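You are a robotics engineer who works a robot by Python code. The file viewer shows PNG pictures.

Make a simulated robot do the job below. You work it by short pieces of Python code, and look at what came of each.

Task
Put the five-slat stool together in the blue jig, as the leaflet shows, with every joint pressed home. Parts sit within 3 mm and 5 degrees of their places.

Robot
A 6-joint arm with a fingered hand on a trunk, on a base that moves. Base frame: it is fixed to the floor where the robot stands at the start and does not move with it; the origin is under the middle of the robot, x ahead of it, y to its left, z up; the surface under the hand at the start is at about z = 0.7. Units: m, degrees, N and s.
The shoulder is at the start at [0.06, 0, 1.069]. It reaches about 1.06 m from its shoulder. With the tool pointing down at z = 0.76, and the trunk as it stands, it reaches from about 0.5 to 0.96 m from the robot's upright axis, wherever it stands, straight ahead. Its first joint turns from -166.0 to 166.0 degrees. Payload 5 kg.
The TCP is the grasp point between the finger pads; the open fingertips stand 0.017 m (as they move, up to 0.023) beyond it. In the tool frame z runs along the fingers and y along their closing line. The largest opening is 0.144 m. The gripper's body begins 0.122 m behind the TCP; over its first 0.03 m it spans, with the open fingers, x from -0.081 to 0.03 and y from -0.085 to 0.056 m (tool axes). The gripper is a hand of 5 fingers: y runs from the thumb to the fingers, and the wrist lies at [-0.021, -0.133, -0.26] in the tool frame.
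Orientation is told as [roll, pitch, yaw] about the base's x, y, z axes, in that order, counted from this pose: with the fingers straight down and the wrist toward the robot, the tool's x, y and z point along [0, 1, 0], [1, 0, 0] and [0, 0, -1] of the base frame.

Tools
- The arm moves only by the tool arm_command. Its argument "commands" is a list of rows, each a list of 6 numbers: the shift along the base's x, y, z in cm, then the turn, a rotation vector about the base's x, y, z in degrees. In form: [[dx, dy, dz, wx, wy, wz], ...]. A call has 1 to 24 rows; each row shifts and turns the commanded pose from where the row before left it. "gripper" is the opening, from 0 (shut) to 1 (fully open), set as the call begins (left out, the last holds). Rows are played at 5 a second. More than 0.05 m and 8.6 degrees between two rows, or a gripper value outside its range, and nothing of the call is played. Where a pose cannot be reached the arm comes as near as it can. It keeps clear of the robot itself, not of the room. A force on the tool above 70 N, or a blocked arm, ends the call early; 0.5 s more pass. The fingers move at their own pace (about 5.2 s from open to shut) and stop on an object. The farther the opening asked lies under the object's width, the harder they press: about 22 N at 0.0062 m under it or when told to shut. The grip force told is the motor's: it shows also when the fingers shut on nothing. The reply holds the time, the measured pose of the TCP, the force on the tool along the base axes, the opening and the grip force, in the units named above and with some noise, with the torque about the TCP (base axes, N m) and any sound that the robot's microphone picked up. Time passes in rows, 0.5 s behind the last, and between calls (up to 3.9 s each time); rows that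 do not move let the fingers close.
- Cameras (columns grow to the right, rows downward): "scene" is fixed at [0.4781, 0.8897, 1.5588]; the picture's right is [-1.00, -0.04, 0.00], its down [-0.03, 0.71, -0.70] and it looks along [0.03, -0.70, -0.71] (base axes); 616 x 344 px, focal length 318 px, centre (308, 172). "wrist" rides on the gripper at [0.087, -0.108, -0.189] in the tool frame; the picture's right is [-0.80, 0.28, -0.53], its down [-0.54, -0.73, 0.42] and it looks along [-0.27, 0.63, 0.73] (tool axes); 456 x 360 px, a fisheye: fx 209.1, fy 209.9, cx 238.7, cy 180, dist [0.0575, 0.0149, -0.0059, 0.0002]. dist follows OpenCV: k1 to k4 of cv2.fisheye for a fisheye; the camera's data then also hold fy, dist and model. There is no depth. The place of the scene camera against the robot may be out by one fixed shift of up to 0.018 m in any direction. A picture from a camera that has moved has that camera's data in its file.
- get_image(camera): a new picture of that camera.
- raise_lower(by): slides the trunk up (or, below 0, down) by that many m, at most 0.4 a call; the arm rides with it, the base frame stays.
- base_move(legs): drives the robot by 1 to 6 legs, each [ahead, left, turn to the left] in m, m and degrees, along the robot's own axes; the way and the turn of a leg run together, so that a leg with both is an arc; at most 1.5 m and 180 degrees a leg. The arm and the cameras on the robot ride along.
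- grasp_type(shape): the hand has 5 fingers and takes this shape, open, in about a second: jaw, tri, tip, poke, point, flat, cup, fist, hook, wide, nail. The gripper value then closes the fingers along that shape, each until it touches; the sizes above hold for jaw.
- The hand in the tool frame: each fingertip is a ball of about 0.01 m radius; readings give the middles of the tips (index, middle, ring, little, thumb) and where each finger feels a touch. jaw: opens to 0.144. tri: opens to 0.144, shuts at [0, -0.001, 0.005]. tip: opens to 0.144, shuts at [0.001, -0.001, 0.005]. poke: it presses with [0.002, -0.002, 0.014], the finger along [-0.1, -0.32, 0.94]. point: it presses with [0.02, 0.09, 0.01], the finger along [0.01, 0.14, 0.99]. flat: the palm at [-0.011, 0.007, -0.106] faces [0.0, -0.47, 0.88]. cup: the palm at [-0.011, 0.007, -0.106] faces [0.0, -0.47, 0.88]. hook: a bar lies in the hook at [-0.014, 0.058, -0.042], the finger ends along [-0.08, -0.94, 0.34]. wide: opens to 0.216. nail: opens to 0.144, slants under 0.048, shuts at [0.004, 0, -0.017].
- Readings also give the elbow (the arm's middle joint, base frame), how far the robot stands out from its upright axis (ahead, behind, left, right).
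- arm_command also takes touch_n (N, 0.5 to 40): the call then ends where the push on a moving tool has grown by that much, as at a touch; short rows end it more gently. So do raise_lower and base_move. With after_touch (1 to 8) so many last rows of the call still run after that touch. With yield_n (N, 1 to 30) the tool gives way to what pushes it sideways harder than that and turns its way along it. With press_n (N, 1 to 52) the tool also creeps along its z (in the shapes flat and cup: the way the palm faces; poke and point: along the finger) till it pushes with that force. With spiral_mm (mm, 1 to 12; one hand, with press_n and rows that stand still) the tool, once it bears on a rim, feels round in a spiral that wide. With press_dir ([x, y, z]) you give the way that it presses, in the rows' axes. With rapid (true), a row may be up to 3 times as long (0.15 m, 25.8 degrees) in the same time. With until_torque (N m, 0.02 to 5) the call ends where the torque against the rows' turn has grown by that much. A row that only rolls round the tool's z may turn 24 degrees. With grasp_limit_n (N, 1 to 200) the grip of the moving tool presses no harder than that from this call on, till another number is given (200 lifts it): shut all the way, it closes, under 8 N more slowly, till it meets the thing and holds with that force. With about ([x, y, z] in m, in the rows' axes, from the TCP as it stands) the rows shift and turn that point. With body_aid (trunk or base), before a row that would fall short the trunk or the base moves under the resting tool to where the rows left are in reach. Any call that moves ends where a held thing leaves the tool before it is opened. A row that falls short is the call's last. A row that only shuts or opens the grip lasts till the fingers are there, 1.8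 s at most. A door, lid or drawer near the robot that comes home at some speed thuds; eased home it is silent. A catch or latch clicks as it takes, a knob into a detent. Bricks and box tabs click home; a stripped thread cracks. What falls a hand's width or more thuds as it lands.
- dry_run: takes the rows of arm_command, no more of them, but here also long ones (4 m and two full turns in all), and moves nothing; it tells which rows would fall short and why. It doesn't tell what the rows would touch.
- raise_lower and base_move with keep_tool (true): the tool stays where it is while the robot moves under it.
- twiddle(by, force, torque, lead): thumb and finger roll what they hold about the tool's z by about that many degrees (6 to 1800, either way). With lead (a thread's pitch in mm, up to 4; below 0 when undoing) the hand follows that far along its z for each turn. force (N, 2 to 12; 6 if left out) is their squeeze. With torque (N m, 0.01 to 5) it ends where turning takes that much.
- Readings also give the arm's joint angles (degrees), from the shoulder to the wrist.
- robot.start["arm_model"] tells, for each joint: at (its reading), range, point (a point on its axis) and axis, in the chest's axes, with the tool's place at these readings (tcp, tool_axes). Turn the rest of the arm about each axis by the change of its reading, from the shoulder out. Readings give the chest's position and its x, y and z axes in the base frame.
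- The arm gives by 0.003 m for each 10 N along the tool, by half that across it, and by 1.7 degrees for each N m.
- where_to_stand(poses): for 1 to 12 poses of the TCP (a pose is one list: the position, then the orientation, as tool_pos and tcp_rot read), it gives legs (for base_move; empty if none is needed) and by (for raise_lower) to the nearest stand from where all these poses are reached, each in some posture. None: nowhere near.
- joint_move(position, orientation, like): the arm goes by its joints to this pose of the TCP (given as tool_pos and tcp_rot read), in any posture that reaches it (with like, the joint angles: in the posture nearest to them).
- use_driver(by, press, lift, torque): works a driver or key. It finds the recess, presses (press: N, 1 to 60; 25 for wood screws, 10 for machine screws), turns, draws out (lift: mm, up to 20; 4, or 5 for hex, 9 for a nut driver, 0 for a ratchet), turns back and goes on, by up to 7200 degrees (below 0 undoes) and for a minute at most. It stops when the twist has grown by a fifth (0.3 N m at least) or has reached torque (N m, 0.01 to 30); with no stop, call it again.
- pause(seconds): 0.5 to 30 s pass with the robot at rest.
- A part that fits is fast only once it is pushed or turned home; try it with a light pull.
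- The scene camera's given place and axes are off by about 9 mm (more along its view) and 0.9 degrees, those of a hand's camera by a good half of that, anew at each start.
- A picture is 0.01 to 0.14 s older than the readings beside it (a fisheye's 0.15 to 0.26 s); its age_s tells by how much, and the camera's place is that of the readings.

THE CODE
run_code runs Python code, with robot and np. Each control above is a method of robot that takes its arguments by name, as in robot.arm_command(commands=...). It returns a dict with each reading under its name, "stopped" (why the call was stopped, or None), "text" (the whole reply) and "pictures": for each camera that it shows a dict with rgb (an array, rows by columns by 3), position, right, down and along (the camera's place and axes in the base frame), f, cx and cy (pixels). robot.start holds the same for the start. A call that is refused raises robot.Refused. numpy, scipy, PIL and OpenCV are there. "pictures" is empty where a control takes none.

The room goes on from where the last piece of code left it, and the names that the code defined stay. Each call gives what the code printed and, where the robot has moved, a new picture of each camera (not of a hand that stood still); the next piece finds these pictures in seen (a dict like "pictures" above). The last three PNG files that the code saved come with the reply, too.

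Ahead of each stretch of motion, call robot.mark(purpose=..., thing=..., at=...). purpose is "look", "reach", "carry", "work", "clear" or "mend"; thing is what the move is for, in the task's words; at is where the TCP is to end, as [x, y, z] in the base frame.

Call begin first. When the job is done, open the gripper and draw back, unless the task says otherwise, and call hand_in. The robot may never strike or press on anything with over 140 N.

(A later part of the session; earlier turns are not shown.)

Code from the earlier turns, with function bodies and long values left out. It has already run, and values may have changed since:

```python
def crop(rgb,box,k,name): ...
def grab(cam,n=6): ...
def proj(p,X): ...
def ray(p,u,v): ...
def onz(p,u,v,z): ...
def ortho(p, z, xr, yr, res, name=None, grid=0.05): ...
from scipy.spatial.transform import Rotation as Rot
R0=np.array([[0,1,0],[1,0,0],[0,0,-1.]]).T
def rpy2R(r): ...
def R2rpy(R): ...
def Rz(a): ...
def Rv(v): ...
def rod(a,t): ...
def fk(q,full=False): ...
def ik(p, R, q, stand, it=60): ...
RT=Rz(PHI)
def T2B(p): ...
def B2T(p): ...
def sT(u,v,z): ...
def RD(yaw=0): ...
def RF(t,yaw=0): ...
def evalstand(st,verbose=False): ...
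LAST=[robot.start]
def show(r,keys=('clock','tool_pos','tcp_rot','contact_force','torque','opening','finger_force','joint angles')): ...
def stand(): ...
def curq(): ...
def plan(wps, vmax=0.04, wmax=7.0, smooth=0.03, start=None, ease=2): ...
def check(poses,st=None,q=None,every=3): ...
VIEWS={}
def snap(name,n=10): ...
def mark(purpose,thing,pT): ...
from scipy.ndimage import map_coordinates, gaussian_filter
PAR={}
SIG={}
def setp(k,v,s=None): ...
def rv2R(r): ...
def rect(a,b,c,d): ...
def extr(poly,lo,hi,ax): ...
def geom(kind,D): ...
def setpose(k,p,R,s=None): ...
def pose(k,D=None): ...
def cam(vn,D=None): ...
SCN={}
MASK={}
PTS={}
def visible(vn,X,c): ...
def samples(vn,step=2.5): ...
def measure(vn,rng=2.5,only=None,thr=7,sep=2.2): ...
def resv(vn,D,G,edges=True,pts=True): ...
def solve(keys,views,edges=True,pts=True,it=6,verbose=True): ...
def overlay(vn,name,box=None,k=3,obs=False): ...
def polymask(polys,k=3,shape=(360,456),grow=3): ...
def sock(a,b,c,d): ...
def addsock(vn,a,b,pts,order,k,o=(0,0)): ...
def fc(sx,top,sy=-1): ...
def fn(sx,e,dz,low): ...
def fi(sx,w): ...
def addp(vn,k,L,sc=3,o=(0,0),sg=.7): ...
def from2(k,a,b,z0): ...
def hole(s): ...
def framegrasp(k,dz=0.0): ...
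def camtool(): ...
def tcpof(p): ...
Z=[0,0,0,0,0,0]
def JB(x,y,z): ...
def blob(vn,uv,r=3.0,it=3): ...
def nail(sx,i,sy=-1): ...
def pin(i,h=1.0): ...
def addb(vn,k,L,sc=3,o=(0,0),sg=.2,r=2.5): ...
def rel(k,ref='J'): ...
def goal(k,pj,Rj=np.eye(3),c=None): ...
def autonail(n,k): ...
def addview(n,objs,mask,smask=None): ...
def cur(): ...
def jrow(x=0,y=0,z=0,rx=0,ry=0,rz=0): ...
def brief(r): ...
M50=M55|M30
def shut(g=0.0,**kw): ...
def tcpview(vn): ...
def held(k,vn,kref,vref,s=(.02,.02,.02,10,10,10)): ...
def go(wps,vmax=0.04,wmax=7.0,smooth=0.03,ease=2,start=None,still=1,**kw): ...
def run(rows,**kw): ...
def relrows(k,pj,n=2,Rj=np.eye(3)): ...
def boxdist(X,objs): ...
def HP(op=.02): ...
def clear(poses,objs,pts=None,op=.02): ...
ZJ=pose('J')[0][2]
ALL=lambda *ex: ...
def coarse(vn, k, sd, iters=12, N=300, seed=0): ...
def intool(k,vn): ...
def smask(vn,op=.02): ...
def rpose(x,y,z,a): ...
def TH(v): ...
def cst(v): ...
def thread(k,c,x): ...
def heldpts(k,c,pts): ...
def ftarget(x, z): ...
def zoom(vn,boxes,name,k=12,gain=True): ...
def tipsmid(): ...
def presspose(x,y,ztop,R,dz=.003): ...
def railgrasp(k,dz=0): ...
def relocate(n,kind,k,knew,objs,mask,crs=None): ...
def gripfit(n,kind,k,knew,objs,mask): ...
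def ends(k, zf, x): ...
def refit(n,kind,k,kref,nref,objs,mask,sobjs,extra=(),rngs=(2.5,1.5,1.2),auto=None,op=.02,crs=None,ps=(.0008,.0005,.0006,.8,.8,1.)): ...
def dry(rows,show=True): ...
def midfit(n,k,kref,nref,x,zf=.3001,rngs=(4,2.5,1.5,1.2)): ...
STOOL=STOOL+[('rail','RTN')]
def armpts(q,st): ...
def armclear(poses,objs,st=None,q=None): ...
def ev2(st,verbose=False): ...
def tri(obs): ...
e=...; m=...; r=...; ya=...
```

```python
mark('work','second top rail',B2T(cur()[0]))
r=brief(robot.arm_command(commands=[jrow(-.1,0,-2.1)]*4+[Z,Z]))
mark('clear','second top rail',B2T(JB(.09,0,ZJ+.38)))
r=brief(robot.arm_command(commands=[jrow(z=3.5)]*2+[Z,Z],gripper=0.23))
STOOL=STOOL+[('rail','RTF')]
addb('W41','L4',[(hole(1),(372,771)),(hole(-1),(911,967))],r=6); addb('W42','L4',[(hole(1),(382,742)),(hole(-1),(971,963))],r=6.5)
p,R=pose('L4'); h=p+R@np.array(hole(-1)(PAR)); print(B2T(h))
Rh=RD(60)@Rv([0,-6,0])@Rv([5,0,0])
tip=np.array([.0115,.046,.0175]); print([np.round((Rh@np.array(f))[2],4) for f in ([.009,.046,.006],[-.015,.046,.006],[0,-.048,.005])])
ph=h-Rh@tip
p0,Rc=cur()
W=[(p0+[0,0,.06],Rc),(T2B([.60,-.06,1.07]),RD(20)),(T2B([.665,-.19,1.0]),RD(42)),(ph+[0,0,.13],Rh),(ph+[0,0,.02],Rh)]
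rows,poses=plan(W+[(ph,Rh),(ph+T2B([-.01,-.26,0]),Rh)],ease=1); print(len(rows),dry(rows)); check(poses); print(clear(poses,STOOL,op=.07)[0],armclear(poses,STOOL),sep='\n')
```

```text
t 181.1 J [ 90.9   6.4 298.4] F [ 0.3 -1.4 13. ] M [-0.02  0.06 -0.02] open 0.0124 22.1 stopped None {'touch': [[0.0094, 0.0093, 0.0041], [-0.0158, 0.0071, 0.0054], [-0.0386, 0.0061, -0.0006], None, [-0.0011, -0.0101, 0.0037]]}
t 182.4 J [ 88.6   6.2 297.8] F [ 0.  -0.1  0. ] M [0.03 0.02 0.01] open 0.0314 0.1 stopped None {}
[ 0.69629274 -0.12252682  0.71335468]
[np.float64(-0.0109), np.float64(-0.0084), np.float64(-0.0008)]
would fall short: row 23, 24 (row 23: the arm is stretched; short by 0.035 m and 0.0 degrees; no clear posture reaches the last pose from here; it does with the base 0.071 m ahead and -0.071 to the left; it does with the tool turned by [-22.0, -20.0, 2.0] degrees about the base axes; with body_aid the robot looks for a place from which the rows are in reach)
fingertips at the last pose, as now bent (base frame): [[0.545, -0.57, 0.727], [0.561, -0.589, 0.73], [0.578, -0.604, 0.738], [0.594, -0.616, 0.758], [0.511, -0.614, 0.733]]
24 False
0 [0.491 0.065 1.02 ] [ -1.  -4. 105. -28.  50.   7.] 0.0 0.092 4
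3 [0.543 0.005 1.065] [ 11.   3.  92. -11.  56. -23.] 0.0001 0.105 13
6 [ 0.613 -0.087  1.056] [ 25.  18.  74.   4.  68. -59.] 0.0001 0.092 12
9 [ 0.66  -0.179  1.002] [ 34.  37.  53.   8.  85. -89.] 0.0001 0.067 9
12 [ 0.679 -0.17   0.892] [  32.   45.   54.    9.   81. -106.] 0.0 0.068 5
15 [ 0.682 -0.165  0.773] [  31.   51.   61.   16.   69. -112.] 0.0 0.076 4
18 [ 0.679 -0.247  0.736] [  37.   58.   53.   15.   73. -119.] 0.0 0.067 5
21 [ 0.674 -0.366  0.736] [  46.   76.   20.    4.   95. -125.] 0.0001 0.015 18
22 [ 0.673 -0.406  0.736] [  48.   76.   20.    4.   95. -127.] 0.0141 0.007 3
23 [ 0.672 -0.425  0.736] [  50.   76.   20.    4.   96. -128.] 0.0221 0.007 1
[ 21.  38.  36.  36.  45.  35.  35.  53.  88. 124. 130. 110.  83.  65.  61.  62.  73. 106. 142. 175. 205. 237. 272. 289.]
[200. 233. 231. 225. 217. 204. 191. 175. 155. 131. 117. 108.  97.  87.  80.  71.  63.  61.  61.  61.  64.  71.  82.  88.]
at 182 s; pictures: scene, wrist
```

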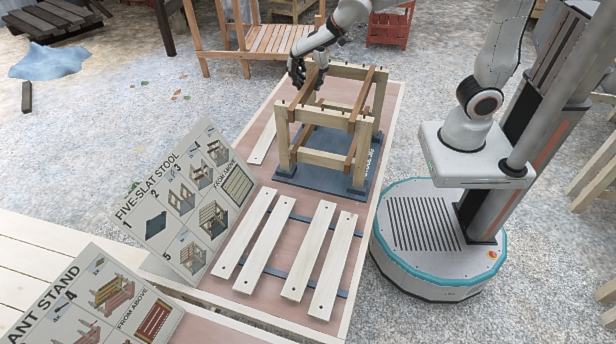

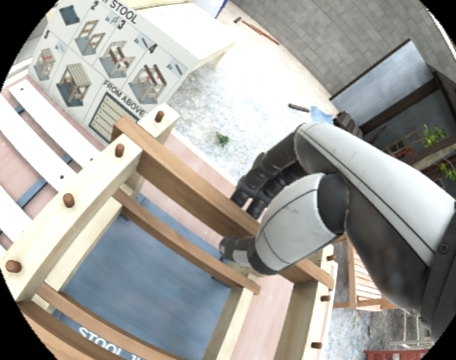

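```python
for vc in (-.17,-.19,-.21,-.23,-.25):
    ps=[(T2B([.69,vc+.005,z]),RD(4)) for z in (.72,.76,.8,.85)]; print(vc,clear(ps,STOOL,op=.07)[0],armclear(ps,STOOL))
TILT=Rv([0,-6,0])@Rv([4,0,0])
def hookpose(hT,yaw): R=RD(yaw)@TILT; return T2B(hT)-R@tip,R
hT=B2T(h); ph,Rh=hookpose(hT,50); pe=hookpose(hT+[-.01,-.245,0],20)
W=[(p0+[0,0,.06],Rc),(T2B([.60,-.06,1.07]),RD(20)),(T2B([.665,-.19,1.0]),RD(40)),(ph+T2B([0,-.01,.13]),Rh),(ph+[0,0,.015],Rh)]
rows,poses=plan(W+[(ph,Rh),pe],ease=1); print(len(rows),dry(rows)); check(poses); print(clear(poses,STOOL,op=.07)[0],armclear(poses,STOOL),sep='\n')
```

```text
-0.17 [-1. -1. -1. 10.] [15. 27. 38. 69.]
-0.19 [ 0.  1.  1. 11.] [32. 42. 56. 83.]
-0.21 [11. 11. 11. 19.] [48. 59. 75. 99.]
-0.23 [27. 27. 27. 33.] [ 65.  75.  90. 116.]
-0.25 [45. 45. 45. 50.] [ 81.  91. 106. 130.]
24 True
0 [0.491 0.065 1.019] [ -1.  -4. 105. -28.  50.   7.] 0.0 0.091 3
3 [0.54  0.008 1.065] [ 10.   2.  93. -12.  56. -22.] 0.0001 0.105 13
6 [ 0.61  -0.08   1.059] [ 24.  17.  75.   3.  67. -56.] 0.0 0.093 11
9 [ 0.656 -0.172  1.009] [ 33.  34.  57.   8.  81. -84.] 0.0001 0.072 9
12 [ 0.672 -0.178  0.907] [ 33.  40.  61.  12.  74. -96.] 0.0 0.077 5
15 [ 0.675 -0.166  0.792] [  31.   45.   69.   19.   60. -102.] 0.0 0.084 4
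18 [ 0.668 -0.219  0.735] [  35.   48.   72.   24.   52. -101.] 0.0 0.082 3
21 [ 0.654 -0.334  0.735] [ 43.  49.  69.  23.  49. -92.] 0.0 0.079 3
23 [ 0.647 -0.392  0.735] [ 47.  51.  66.  21.  48. -86.] 0.0 0.076 2
[ 21.  38.  36.  36.  43.  36.  35.  45.  77. 113. 129. 115.  82.  55.  41.  38.  41.  53.  78. 101. 125. 150. 176. 189.]
[200. 233. 231. 225. 218. 206. 195. 180. 163. 141. 127. 123. 119. 113. 106.  86.  68.  74.  90.  96. 101. 105. 109. 110.]
at 182 s; pictures: scene, wrist
```

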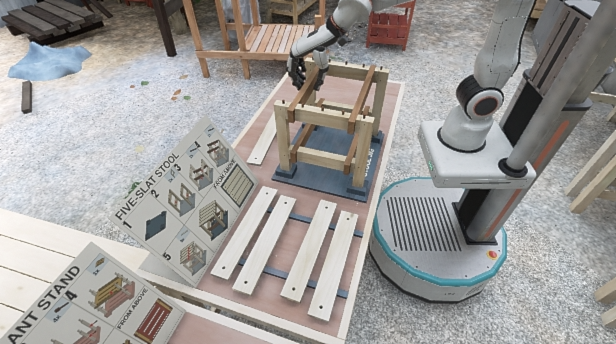

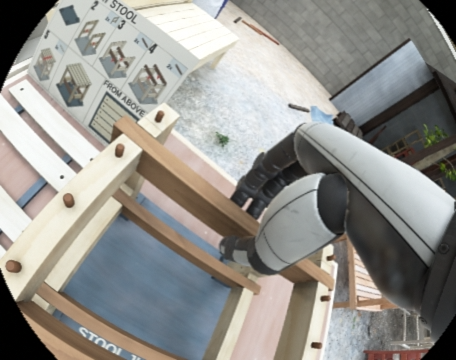

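```python
mark('reach','slat behind the jig',B2T(ph))
W[0]=(p0+[0,0,.07],Rc); W[1]=(T2B([.60,-.06,1.075]),RD(20))
r=go(W,ease=1,still=4,gripper=0.5); print(r['fingertips'])
STAT=ALL('L4'); relocate('47','slat','L4','L4b',STAT+STOOL,M50); overlay('W47','a.png')
a,A=tcpview('W47'); f=np.array(LAST[0]['fingertips'][0]); p,R=pose('L4b'); h=p+R@np.array(hole(-1)(PAR)); print(B2T(a+A@(f+[.0025,0,.0115])),B2T(h),B2T(a),B2T(cur()[0]))
```

```text
t 186.9 J [ 276.3 -217.7   46.6] F [ 0.1  0.4 -0.5] M [0.02 0.02 0.01] open 0.0719 0.0 stopped None {}
[[0.0078, 0.0463, 0.0064], [-0.0162, 0.0473, 0.0054], [-0.0392, 0.046, 0.0003], [-0.06, 0.0502, -0.0173], [-0.0002, -0.0476, 0.0052]]
cost 78.9 n 735
L4b T [0.6877 0.0209 0.6996] eul [-0.02  0.03  3.79] sd [0.66 1.23 0.62 0.1  0.1  0.19]
nW47 [-0.0002 -0.0007  0.0005 -0.4348  0.0643 -0.3268] sd [0.0003 0.0003 0.0002 0.0624 0.0377 0.1542]
moved [ 0.2 -1.7 -2. ]
[ 0.69694178 -0.12576212  0.72759495] [ 0.697318   -0.12407653  0.71139521] [ 0.67370818 -0.16500441  0.74974068] [ 0.67388032 -0.16325122  0.74893971]
at 187 s; pictures: scene, wrist, a.png
```

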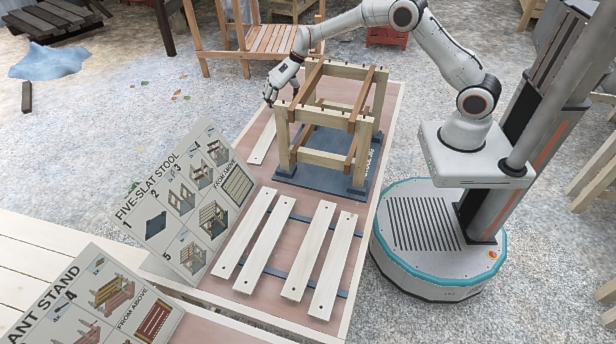

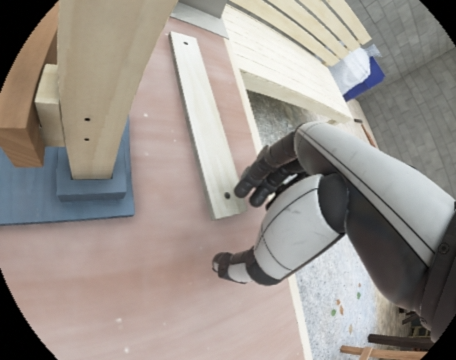

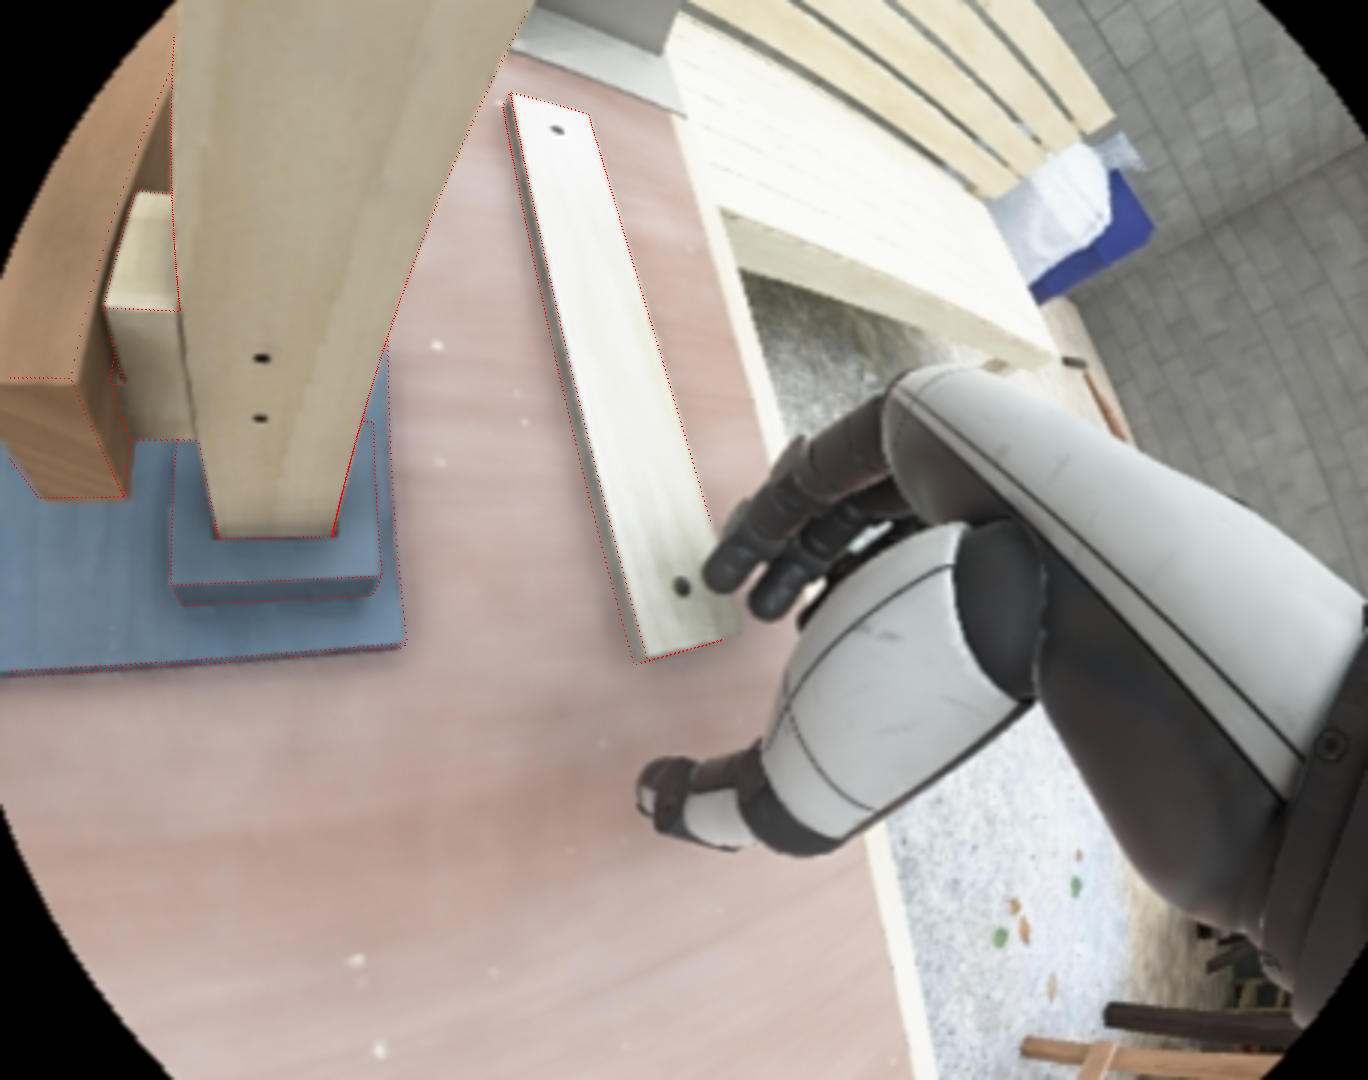

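```python
def trow(x=0,y=0,z=0,rx=0,ry=0,rz=0): return [float(a) for a in np.r_[RT@np.array([x,y,z])/10,RT@np.array([rx,ry,rz])]]
r=brief(robot.arm_command(commands=[trow(0,1.4,-4.5)]*2+[trow(z=-3)]*4,touch_n=2))
mark('work','slat behind the jig',B2T(hookpose(hT+[-.01,-.265,0],20)[0]))
r=brief(robot.arm_command(commands=[Z]+[trow(y=-5)]*2+[trow(y=-10)]*3,press_n=4,press_dir=[0,0,-1]))
snap('48'); crop(VIEWS['W48']['rgb'],(100,0,360,300),4,'a.png')
```

```text
t 188.6 J [ 278.2 -215.3   31.7] F [-1.  -0.2  0.7] M [ 0.04 -0.02  0.01] open 0.0719 0.2 stopped stopped in row 6: the force on the tool changed by as much as was asked; the commanded pose now lies on the row's line, as far along as the tool got {'touch': [[0.0116, 0.0482, 0.0172], None, None, None, None], 'stopped in row 6': "the force on the tool changed by as much as was asked; the commanded pose now lies on the row's line, as far along as the tool got"}
t 190.3 J [ 279.4 -252.8   31.8] F [1.  3.2 3.7] M [ 0.19 -0.11 -0.02] open 0.0732 0.1 stopped None {'touch': [[0.0122, 0.05, 0.0173], None, None, None, None]}
at 190 s; pictures: scene, wrist, a.png
```

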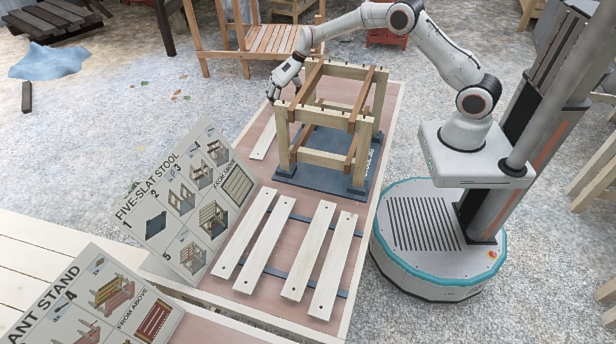

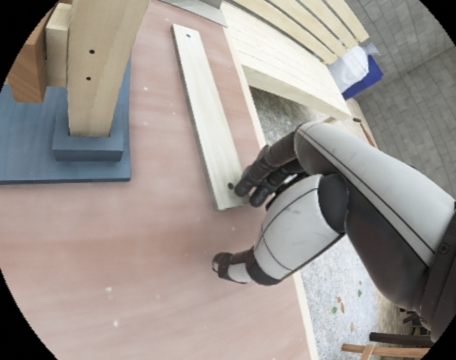

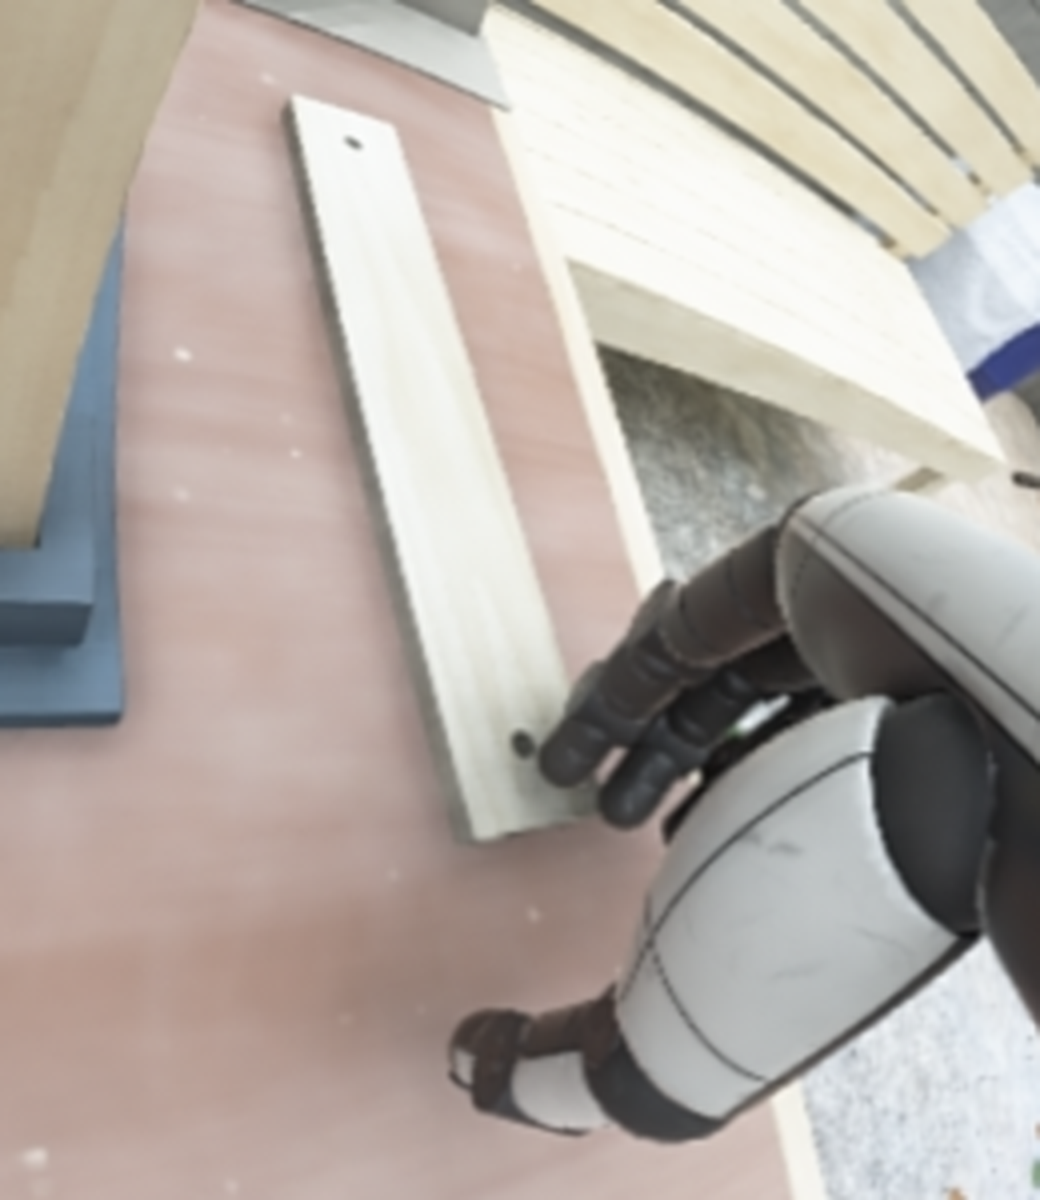

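```python
p,R=pose('L4b'); setpose('L4c',p+T2B([0,-.03,.002]),R,[.02,.02,.0005,.1,.1,5]); addview('48',STAT+STOOL+[('slat','L4c')],M50); SIG['nW48'][:]=[.003]*3+[.4]*3
addb('W48','L4c',[(hole(1),(353,142)),(hole(-1),(522,744))],4,(100,0),r=3.5)
solve(['L4c'],['W48'],edges=False,verbose=False)
for rg in (4,2.5,1.5): measure('W48',rg); solve(['L4c','nW48'],['W48'],verbose=rg<2)
a,A=tcpview('W48'); p,R=pose('L4c'); h=p+R@np.array(hole(-1)(PAR)); print('contact',B2T(a+A@np.array(LAST[0]['touch'][0])),'hole',B2T(h),B2T(a),B2T(cur()[0]))
c=cam('W48'); print(proj(c,a+A@np.array(LAST[0]['fingertips'][0])),proj(c,a+A@np.array(LAST[0]['touch'][0])),LAST[0]['fingertips'][0])
```

```text
cost 76.4 n 776
L4c T [ 0.6888 -0.0041  0.7015] eul [-0.02  0.04  3.32] sd [0.31 0.37 0.4  0.09 0.1  0.11]
nW48 [-0.0004  0.0004  0.0024 -0.3049 -0.2002 -0.1687] sd [0.0002 0.0002 0.0002 0.0748 0.0498 0.0787]
contact [ 0.70026757 -0.15656849  0.71424942] hole [ 0.69724833 -0.14917922  0.71320158] [ 0.67603036 -0.20026259  0.73549826] [ 0.67641567 -0.19874765  0.73369656]
[240.575199  191.3829415] [234.42700298 191.50071172] [0.0085, 0.0471, 0.0063]
at 190 s; pictures: none, as the robot has not moved
```

```python
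tip=np.array(LAST[0]['touch'][0]); c0=cur(); hc=B2T(c0[0]+c0[1]@tip)
pe=hookpose(hc+[-.012,-.245,0],20)
rows,poses=plan([pe],vmax=.022,ease=3); print(len(rows),dry(rows))
r=brief(robot.arm_command(commands=[Z,Z]+rows,press_n=8,press_dir=[0,0,-1]))
snap('49'); crop(VIEWS['W49']['rgb'],(0,0,456,360),3,'a.png')
```

```text
14 True
t 193.9 J [ 255.3 -482.4   19.5] F [-0.4  2.6  6.4] M [ 0.28 -0.27  0.1 ] open 0.0728 0.2 stopped None {'touch': [[0.0138, 0.0488, 0.0163], None, None, None, None]}
at 194 s; pictures: scene, wrist, a.png
```

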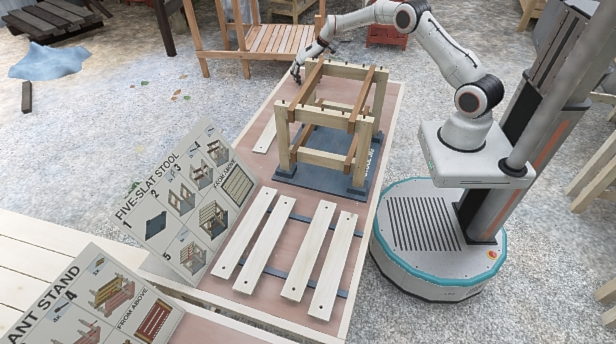

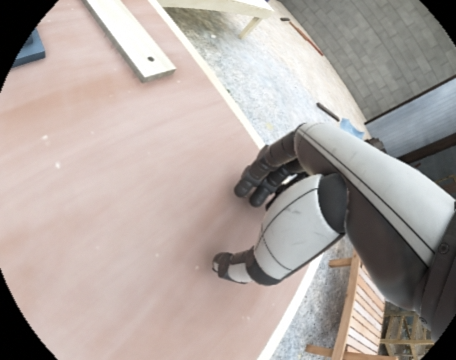

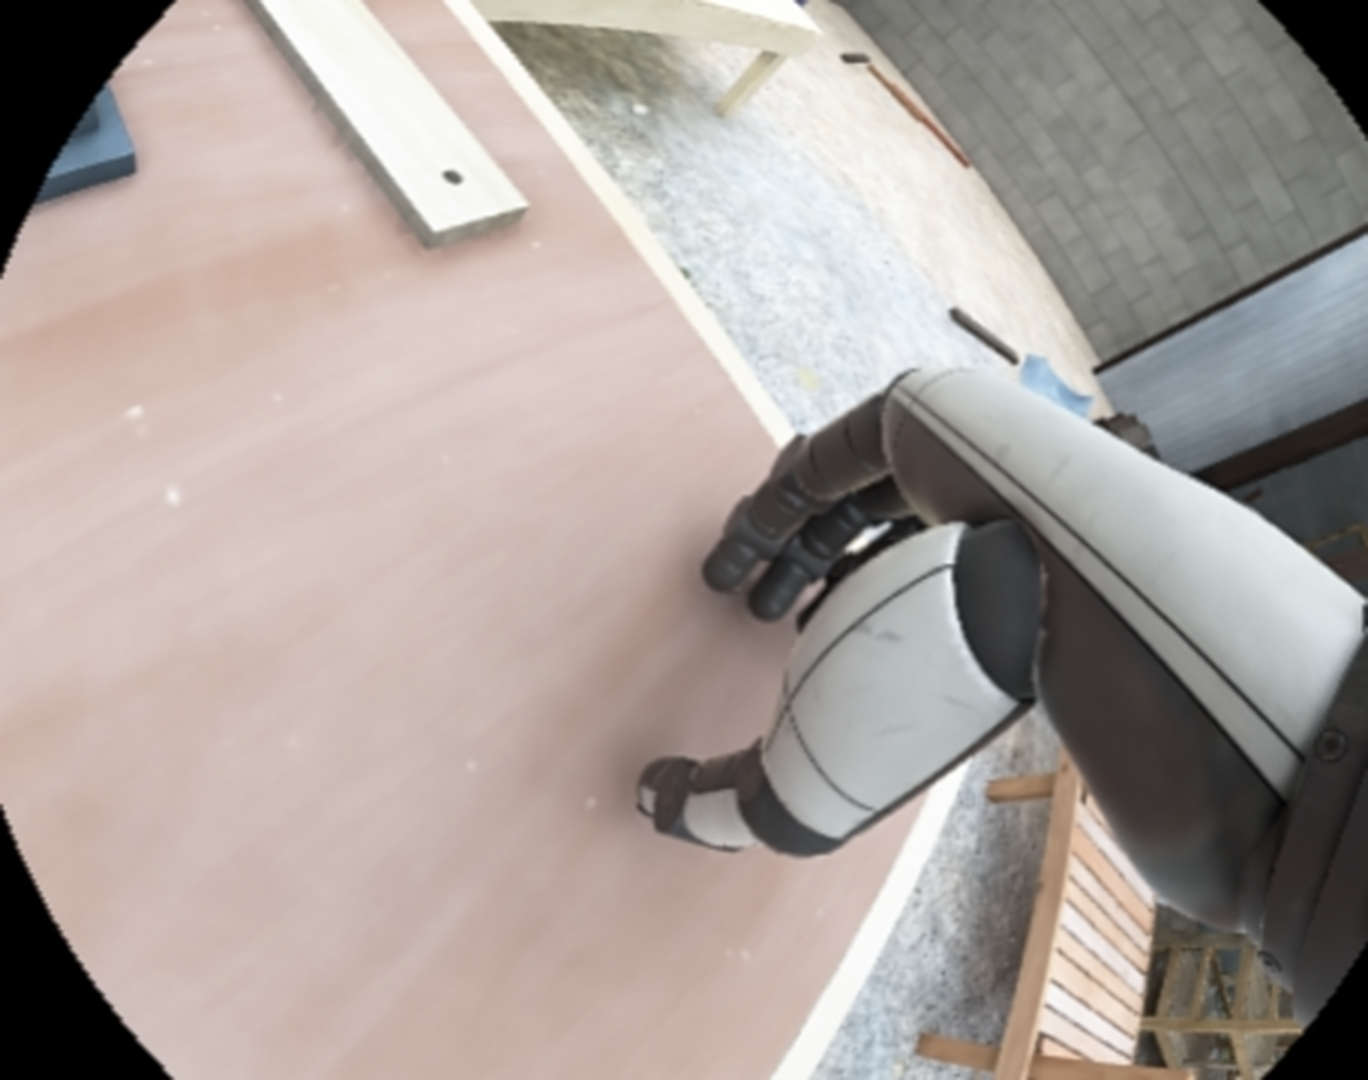

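```python
addview('49',STAT+STOOL,M50); c=cam('W49'); h=onz(c,452/3,176/3,.7132); print(B2T(h))
p,R=pose('L4c'); setpose('L4d',h-R@np.array(hole(-1)(PAR)),R,[.02,.02,.0005,.1,.1,5]); SCN['W49'].append(('slat','L4d'))
addb('W49','L4d',[(hole(-1),(452,176))],r=4)
for rg in (4,2.5,1.5): measure('W49',rg); solve(['L4d','nW49'],['W49'],verbose=rg<2)
overlay('W49','a.png',(0,0,230,150),6)
p,R=pose('L4d'); ya=Rot.from_matrix(RT.T@R).as_euler('xyz',degrees=True)[2]
for s_ in (-.15,-.14,-.125):
    for dy in (0,-4):
        ps=[(p+R@np.array([0,s_,.018+z]),RD(ya+dy)) for z in (0,.03)]; print(s_,dy,np.round(B2T(ps[0][0]),3),clear(ps,STOOL,op=.07)[0],armclear(ps,STOOL))
print('table touch z',cur()[0]+cur()[1]@np.array(LAST[0]['touch'][0]))
```

```text
[ 0.69503862 -0.18931072  0.7132    ]
cost 8.7 n 181
L4d T [ 0.6906 -0.0433  0.7012] eul [0.01 0.07 2.3 ] sd [0.62 0.65 0.46 0.1  0.1  0.19]
nW49 [-0.0001  0.0002  0.0011  0.0547 -0.0853  0.0159] sd [0.0007 0.0006 0.0007 0.1057 0.1075 0.1026]
-0.15 0 [ 0.697 -0.193  0.719] [10. 11.] [35. 42.]
-0.15 -4 [ 0.697 -0.193  0.719] [15. 15.] [27. 34.]
-0.14 0 [ 0.696 -0.183  0.719] [8. 8.] [27. 34.]
-0.14 -4 [ 0.696 -0.183  0.719] [14. 14.] [19. 26.]
-0.125 0 [ 0.696 -0.168  0.719] [7. 7.] [14. 22.]
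-0.125 -4 [ 0.696 -0.168  0.719] [13. 13.] [ 6. 14.]
table touch z [ 0.55077751 -0.57400483  0.70079738]
at 194 s; pictures: a.png
```

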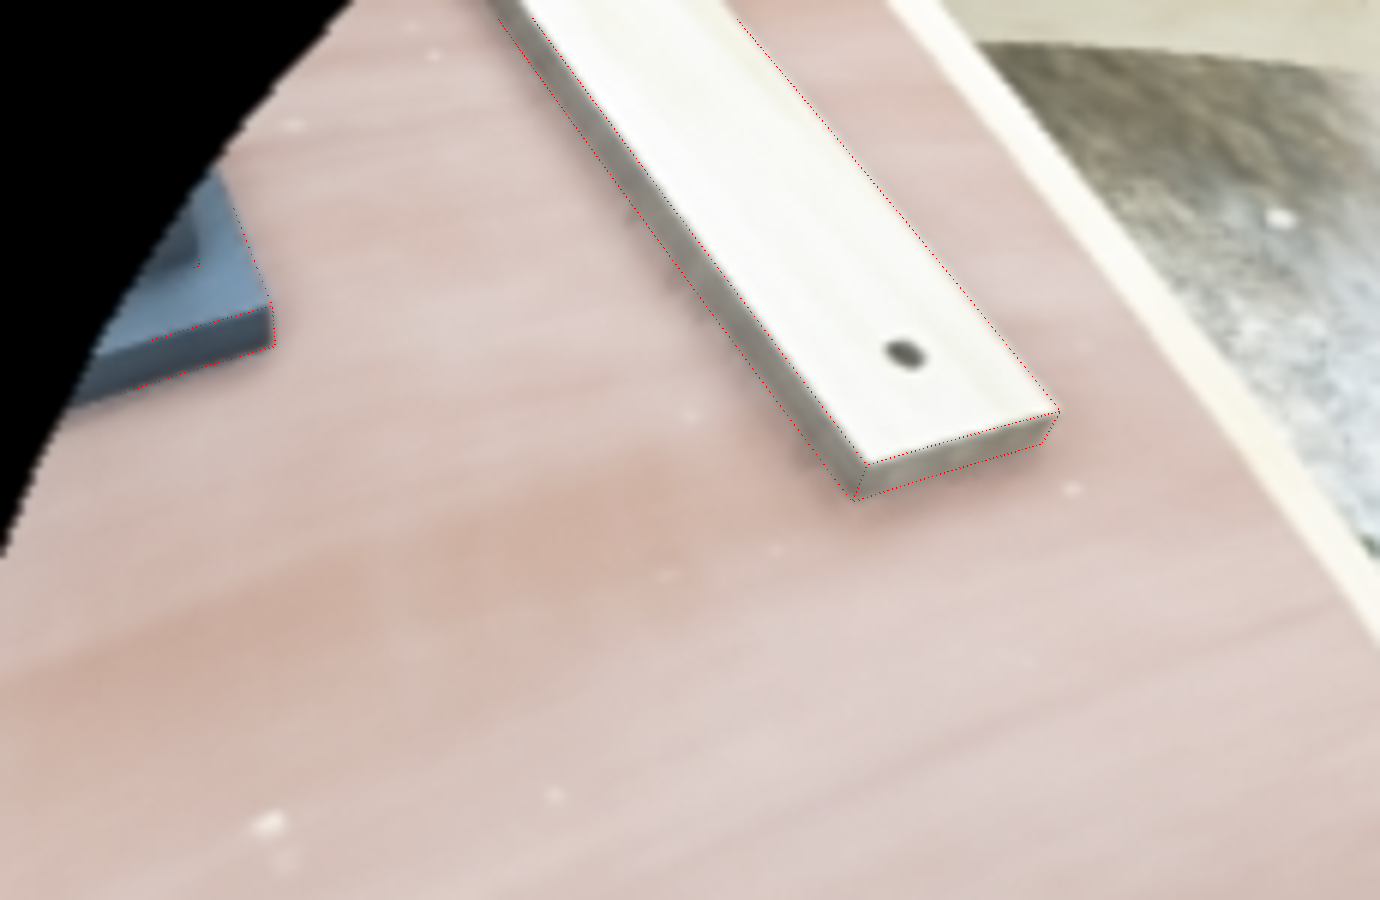

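```python
A_=np.zeros((3,3));b_=np.zeros(3)
for n,uv in (('0',(380+452/4,592/4)),('20',(240+607/6,20+352/6)),('7',(240+515/7,70+40/7)),('9',(240+522/7,70+158/7))):
    c=cam('S'+n); a,A=tcpof(VIEWS['W'+n]); d=A.T@ray(c,*uv); o=A.T@(c['position']-a); M=np.eye(3)-np.outer(d,d); A_+=M; b_+=M@o
CB=np.linalg.solve(A_,b_); print(CB)
crop(VIEWS['S0']['rgb'],(440,105,520,175),12,'a.png'); c=cam('S0'); a,A=tcpof(VIEWS['W0']); print('mm per px',((a+A@CB-c['position'])@c['along'])/c['f']*1000)
def slatgrasp(k,s=0.004,dyaw=0,lean=0,pitch=1.0,zb=0.0005):
    # lean: wrist toward -v; pitch: thumb lower; zb: lowest fingertip above the slat's underside
    p,R=pose(k); ya=Rot.from_matrix(RT.T@R).as_euler('xyz',degrees=True)[2]; Rt=RT@Rz(ya+dyaw)@Rv([lean,0,0])@Rv([0,-pitch,0])@R0
    F=np.array([[.009,.039,.006],[-.0155,.039,.0058],[0,-.039,.0048]])@Rt.T
    return p+R@np.array([0,s,0])+[0,0,zb+.0115-F[:,2].min()],Rt,F
for s_,dy,le in ((-.15,0,0),(-.15,-3,4),(-.152,-4,6)):
    pg,Rg,F=slatgrasp('L4d',s_,dy,le,0.5); print(np.round(B2T(pg),4),np.round((F[:,2]+pg[2]-.7012)*1000,1),boxdist((pg+Rg@CB)[None],STOOL),clear([(pg,Rg)],STOOL,op=.07)[0],armclear([(pg,Rg)],STOOL))
```

```text
[ 0.09368669 -0.11656022 -0.21142556]
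mm per px 1.5413170179466142
[ 0.6966 -0.1932  0.7188] [11.9 12.1 12.5] [0.02654335] [9.] [35.]
[ 0.6966 -0.1932  0.7197] [13.5 11.9 13.3] [0.0338301] [16.] [43.]
[ 0.6967 -0.1952  0.7202] [14.3 11.9 13.9] [0.03876345] [20.] [50.]
at 194 s; pictures: a.png
```

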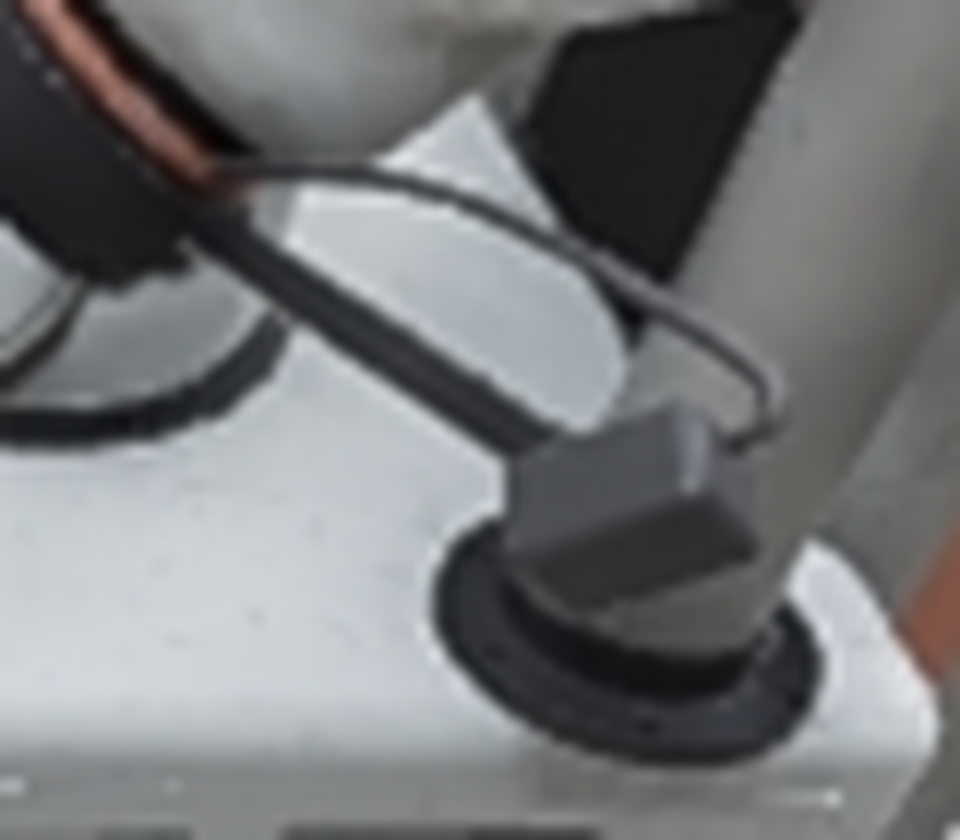

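```python
pg,Rg,F=slatgrasp('L4d',-.15,-3,2.5,0.8)
mark('mend','slat behind the jig',B2T(pg))
p0,Rc=cur()
W=[(p0+[0,0,.03],Rc),(pg+T2B([0,-.05,.025]),Rg),(pg+T2B([0,-.012,.018]),Rg)]
rows,poses=plan(W,vmax=.035,ease=2,smooth=.015); print(dry(rows),clear(poses,STOOL,op=.07)[0])
r=run(rows+[Z]*3)
relocate('50','slat','L4d','L4e',STAT+STOOL,M50); overlay('W50','a.png')
pg,Rg,F=slatgrasp('L4e',-.15,-3,2.5,0.8); pg[2]+=.7012-pose('L4e')[0][2]
print(B2T(pg),B2T(tcpview('W50')[0]),B2T(cur()[0]),R2rpy(Rg),R2rpy(cur()[1]))
```

```text
True [225. 217. 187. 157. 129.  97.  68.  42.  25.  19.]
t 196.6 J [ 299.8 -259.    29.7] F [-0.1 -0.1  0.2] M [-0.02 -0.02  0.01] open 0.0726 0.1 stopped None {}
cost 33.4 n 574
L4e T [ 0.6906 -0.044   0.7007] eul [0.01 0.13 2.78] sd [0.18 0.75 0.73 0.1  0.1  0.22]
nW50 [ 0.0007  0.0003  0.0015 -0.5592 -0.2821 -0.0027] sd [0.0006 0.0005 0.0008 0.1567 0.175  0.2107]
moved [-0.1 -0.6 -0.4]
[ 0.69791803 -0.1937821   0.71911246] [ 0.69592373 -0.20529965  0.7332028 ] [ 0.69616538 -0.20495541  0.73182118] [  2.5002434   -0.79923853 -16.25234372] [  2.39746363   0.44659647 -16.70679577]
at 197 s; pictures: scene, wrist, a.png
```

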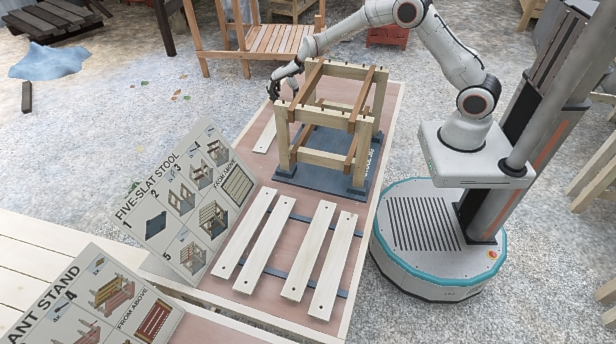

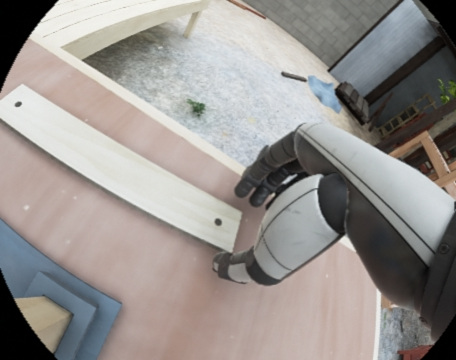

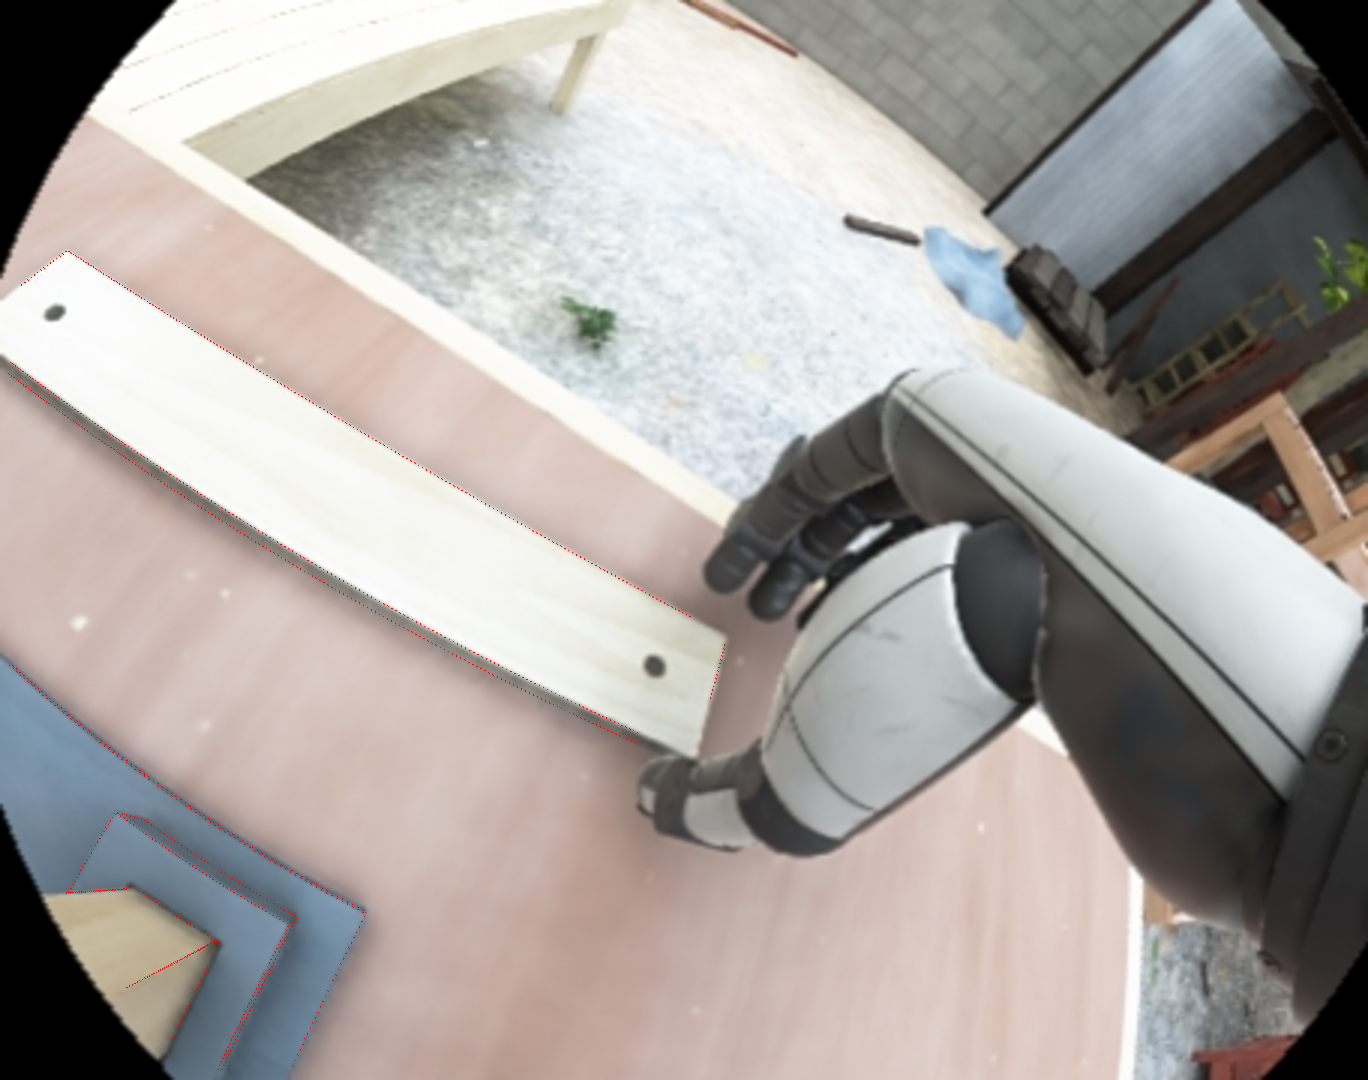

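```python
r=go([(pg+[0,0,.005],Rg),(pg+[0,0,-.002],Rg)],vmax=.004,smooth=.002,ease=0,touch_n=2.5)
r=shut()
```

```text
t 198.6 J [ 299.1 -247.3   15.9] F [0.4 0.2 1.3] M [ 0.03  0.06 -0.04] open 0.0725 0.1 stopped stopped in row 6: the force on the tool changed by as much as was asked; the commanded pose now lies on the row's line, as far along as the tool got {'touch': [None, None, None, None, [0.0063, -0.0533, 0.0169]], 'stopped in row 6': "the force on the tool changed by as much as was asked; the commanded pose now lies on the row's line, as far along as the tool got"}
t 200.3 J [ 299.1 -247.2   16.2] F [-0.2 -0.   1.1] M [-0.03 -0.01  0.07] open 0.0477 22.2 stopped None {'touch': [[0.0083, 0.0269, 0.007], [-0.0162, 0.0277, 0.0059], None, None, [0.0, -0.0291, 0.007]]}
[[0.0076, 0.0341, 0.0059], [-0.0158, 0.035, 0.0062], [-0.0388, 0.029, -0.0003], [-0.0599, 0.0313, -0.017], [0.0003, -0.0367, 0.0039]]
at 200 s; pictures: scene, wrist
```

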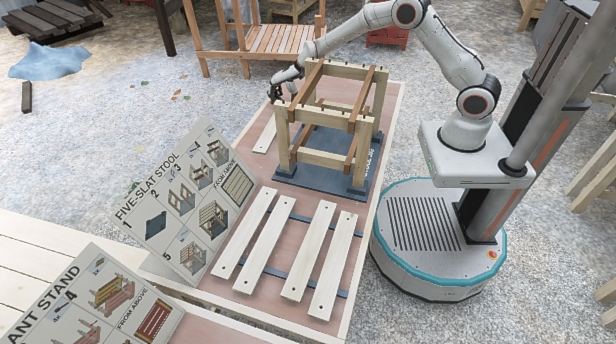

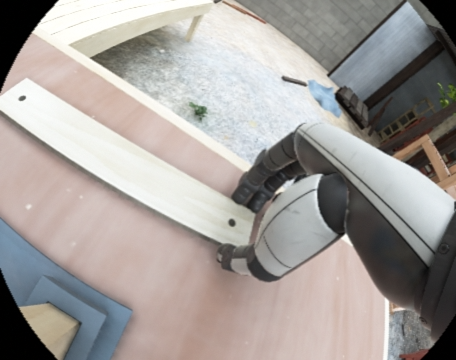

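```python
p0,Rc=cur(); p1=p0+T2B([0,-.21,.001])
mark('work','slat behind the jig',B2T(p1))
r=go([(p0+T2B([0,-.01,.003]),Rc),(p1+T2B([0,.015,.002]),Rc),(p1,Rc)],vmax=.03,ease=2,smooth=.004,still=0)
r=brief(robot.arm_command(commands=[Z],gripper=.5))
snap('51'); p,R=pose('L4e'); setpose('L4f',p+T2B([0,-.21,.0005]),R,[.02,.02,.0005,.1,.1,5]); addview('51',STAT+STOOL+[('slat','L4f')],M50)
def autohole(n,k,r=5.5,tol=12):
    vn='W'+n; PTS[vn]=[q for q in PTS.get(vn,[]) if q[0]!=k]; c=cam(vn); p,R=pose(k); g=gaussian_filter(VIEWS[vn]['rgb'].astype(float).mean(2),1.2)
    for s_ in (1,-1):
        f=hole(s_); X=p+R@np.array(f(PAR)); uv=proj(c,X)
        if not(6<uv[0]<450 and 6<uv[1]<354): continue
        sc=210/np.linalg.norm(X-c['position']); ys,xs=np.mgrid[:360,:456]; near=(np.hypot(xs+.5-uv[0],ys+.5-uv[1])<tol*sc/1000)&(MASK[vn]==0)
        if near.sum()<20: continue
        i=np.where(near,g,999).argmin(); m,cc=blob(vn,(i%456+.5,i//456+.5),.005*sc+1.2)
        if cc>30: PTS[vn].append((k,f,m,.25))
    return len(PTS[vn])
print(autohole('51','L4f',tol=16)); solve(['L4f'],['W51'],edges=False,verbose=False)
for rg in (3,2,1.2): measure('W51',rg); solve(['L4f','nW51'],['W51'],verbose=rg<2)
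overlay('W51','a.png')
```

```text
t 203.4 J [ 303.8 -456.6   18.5] F [-0.7 -0.  -0.3] M [-0.    0.01 -0.  ] open 0.0466 21.8 stopped None {'touch': [[0.0076, 0.0265, 0.007], [-0.0151, 0.0285, 0.0057], None, None, [0.0001, -0.0288, 0.0059]]}
t 204.9 J [ 303.4 -456.3   18.6] F [-0.2 -0.  -0.5] M [ 0.   -0.01  0.02] open 0.0716 0.1 stopped None {}
2
cost 26.4 n 367
L4f T [ 0.6919 -0.2523  0.7011] eul [0.06 0.28 1.91] sd [1.05 1.04 0.45 0.09 0.09 0.14]
nW51 [ 0.0001  0.      0.0005 -0.1043 -0.1946 -0.0005] sd [0.001  0.001  0.0005 0.0989 0.1089 0.12  ]
at 205 s; pictures: scene, wrist, a.png
```

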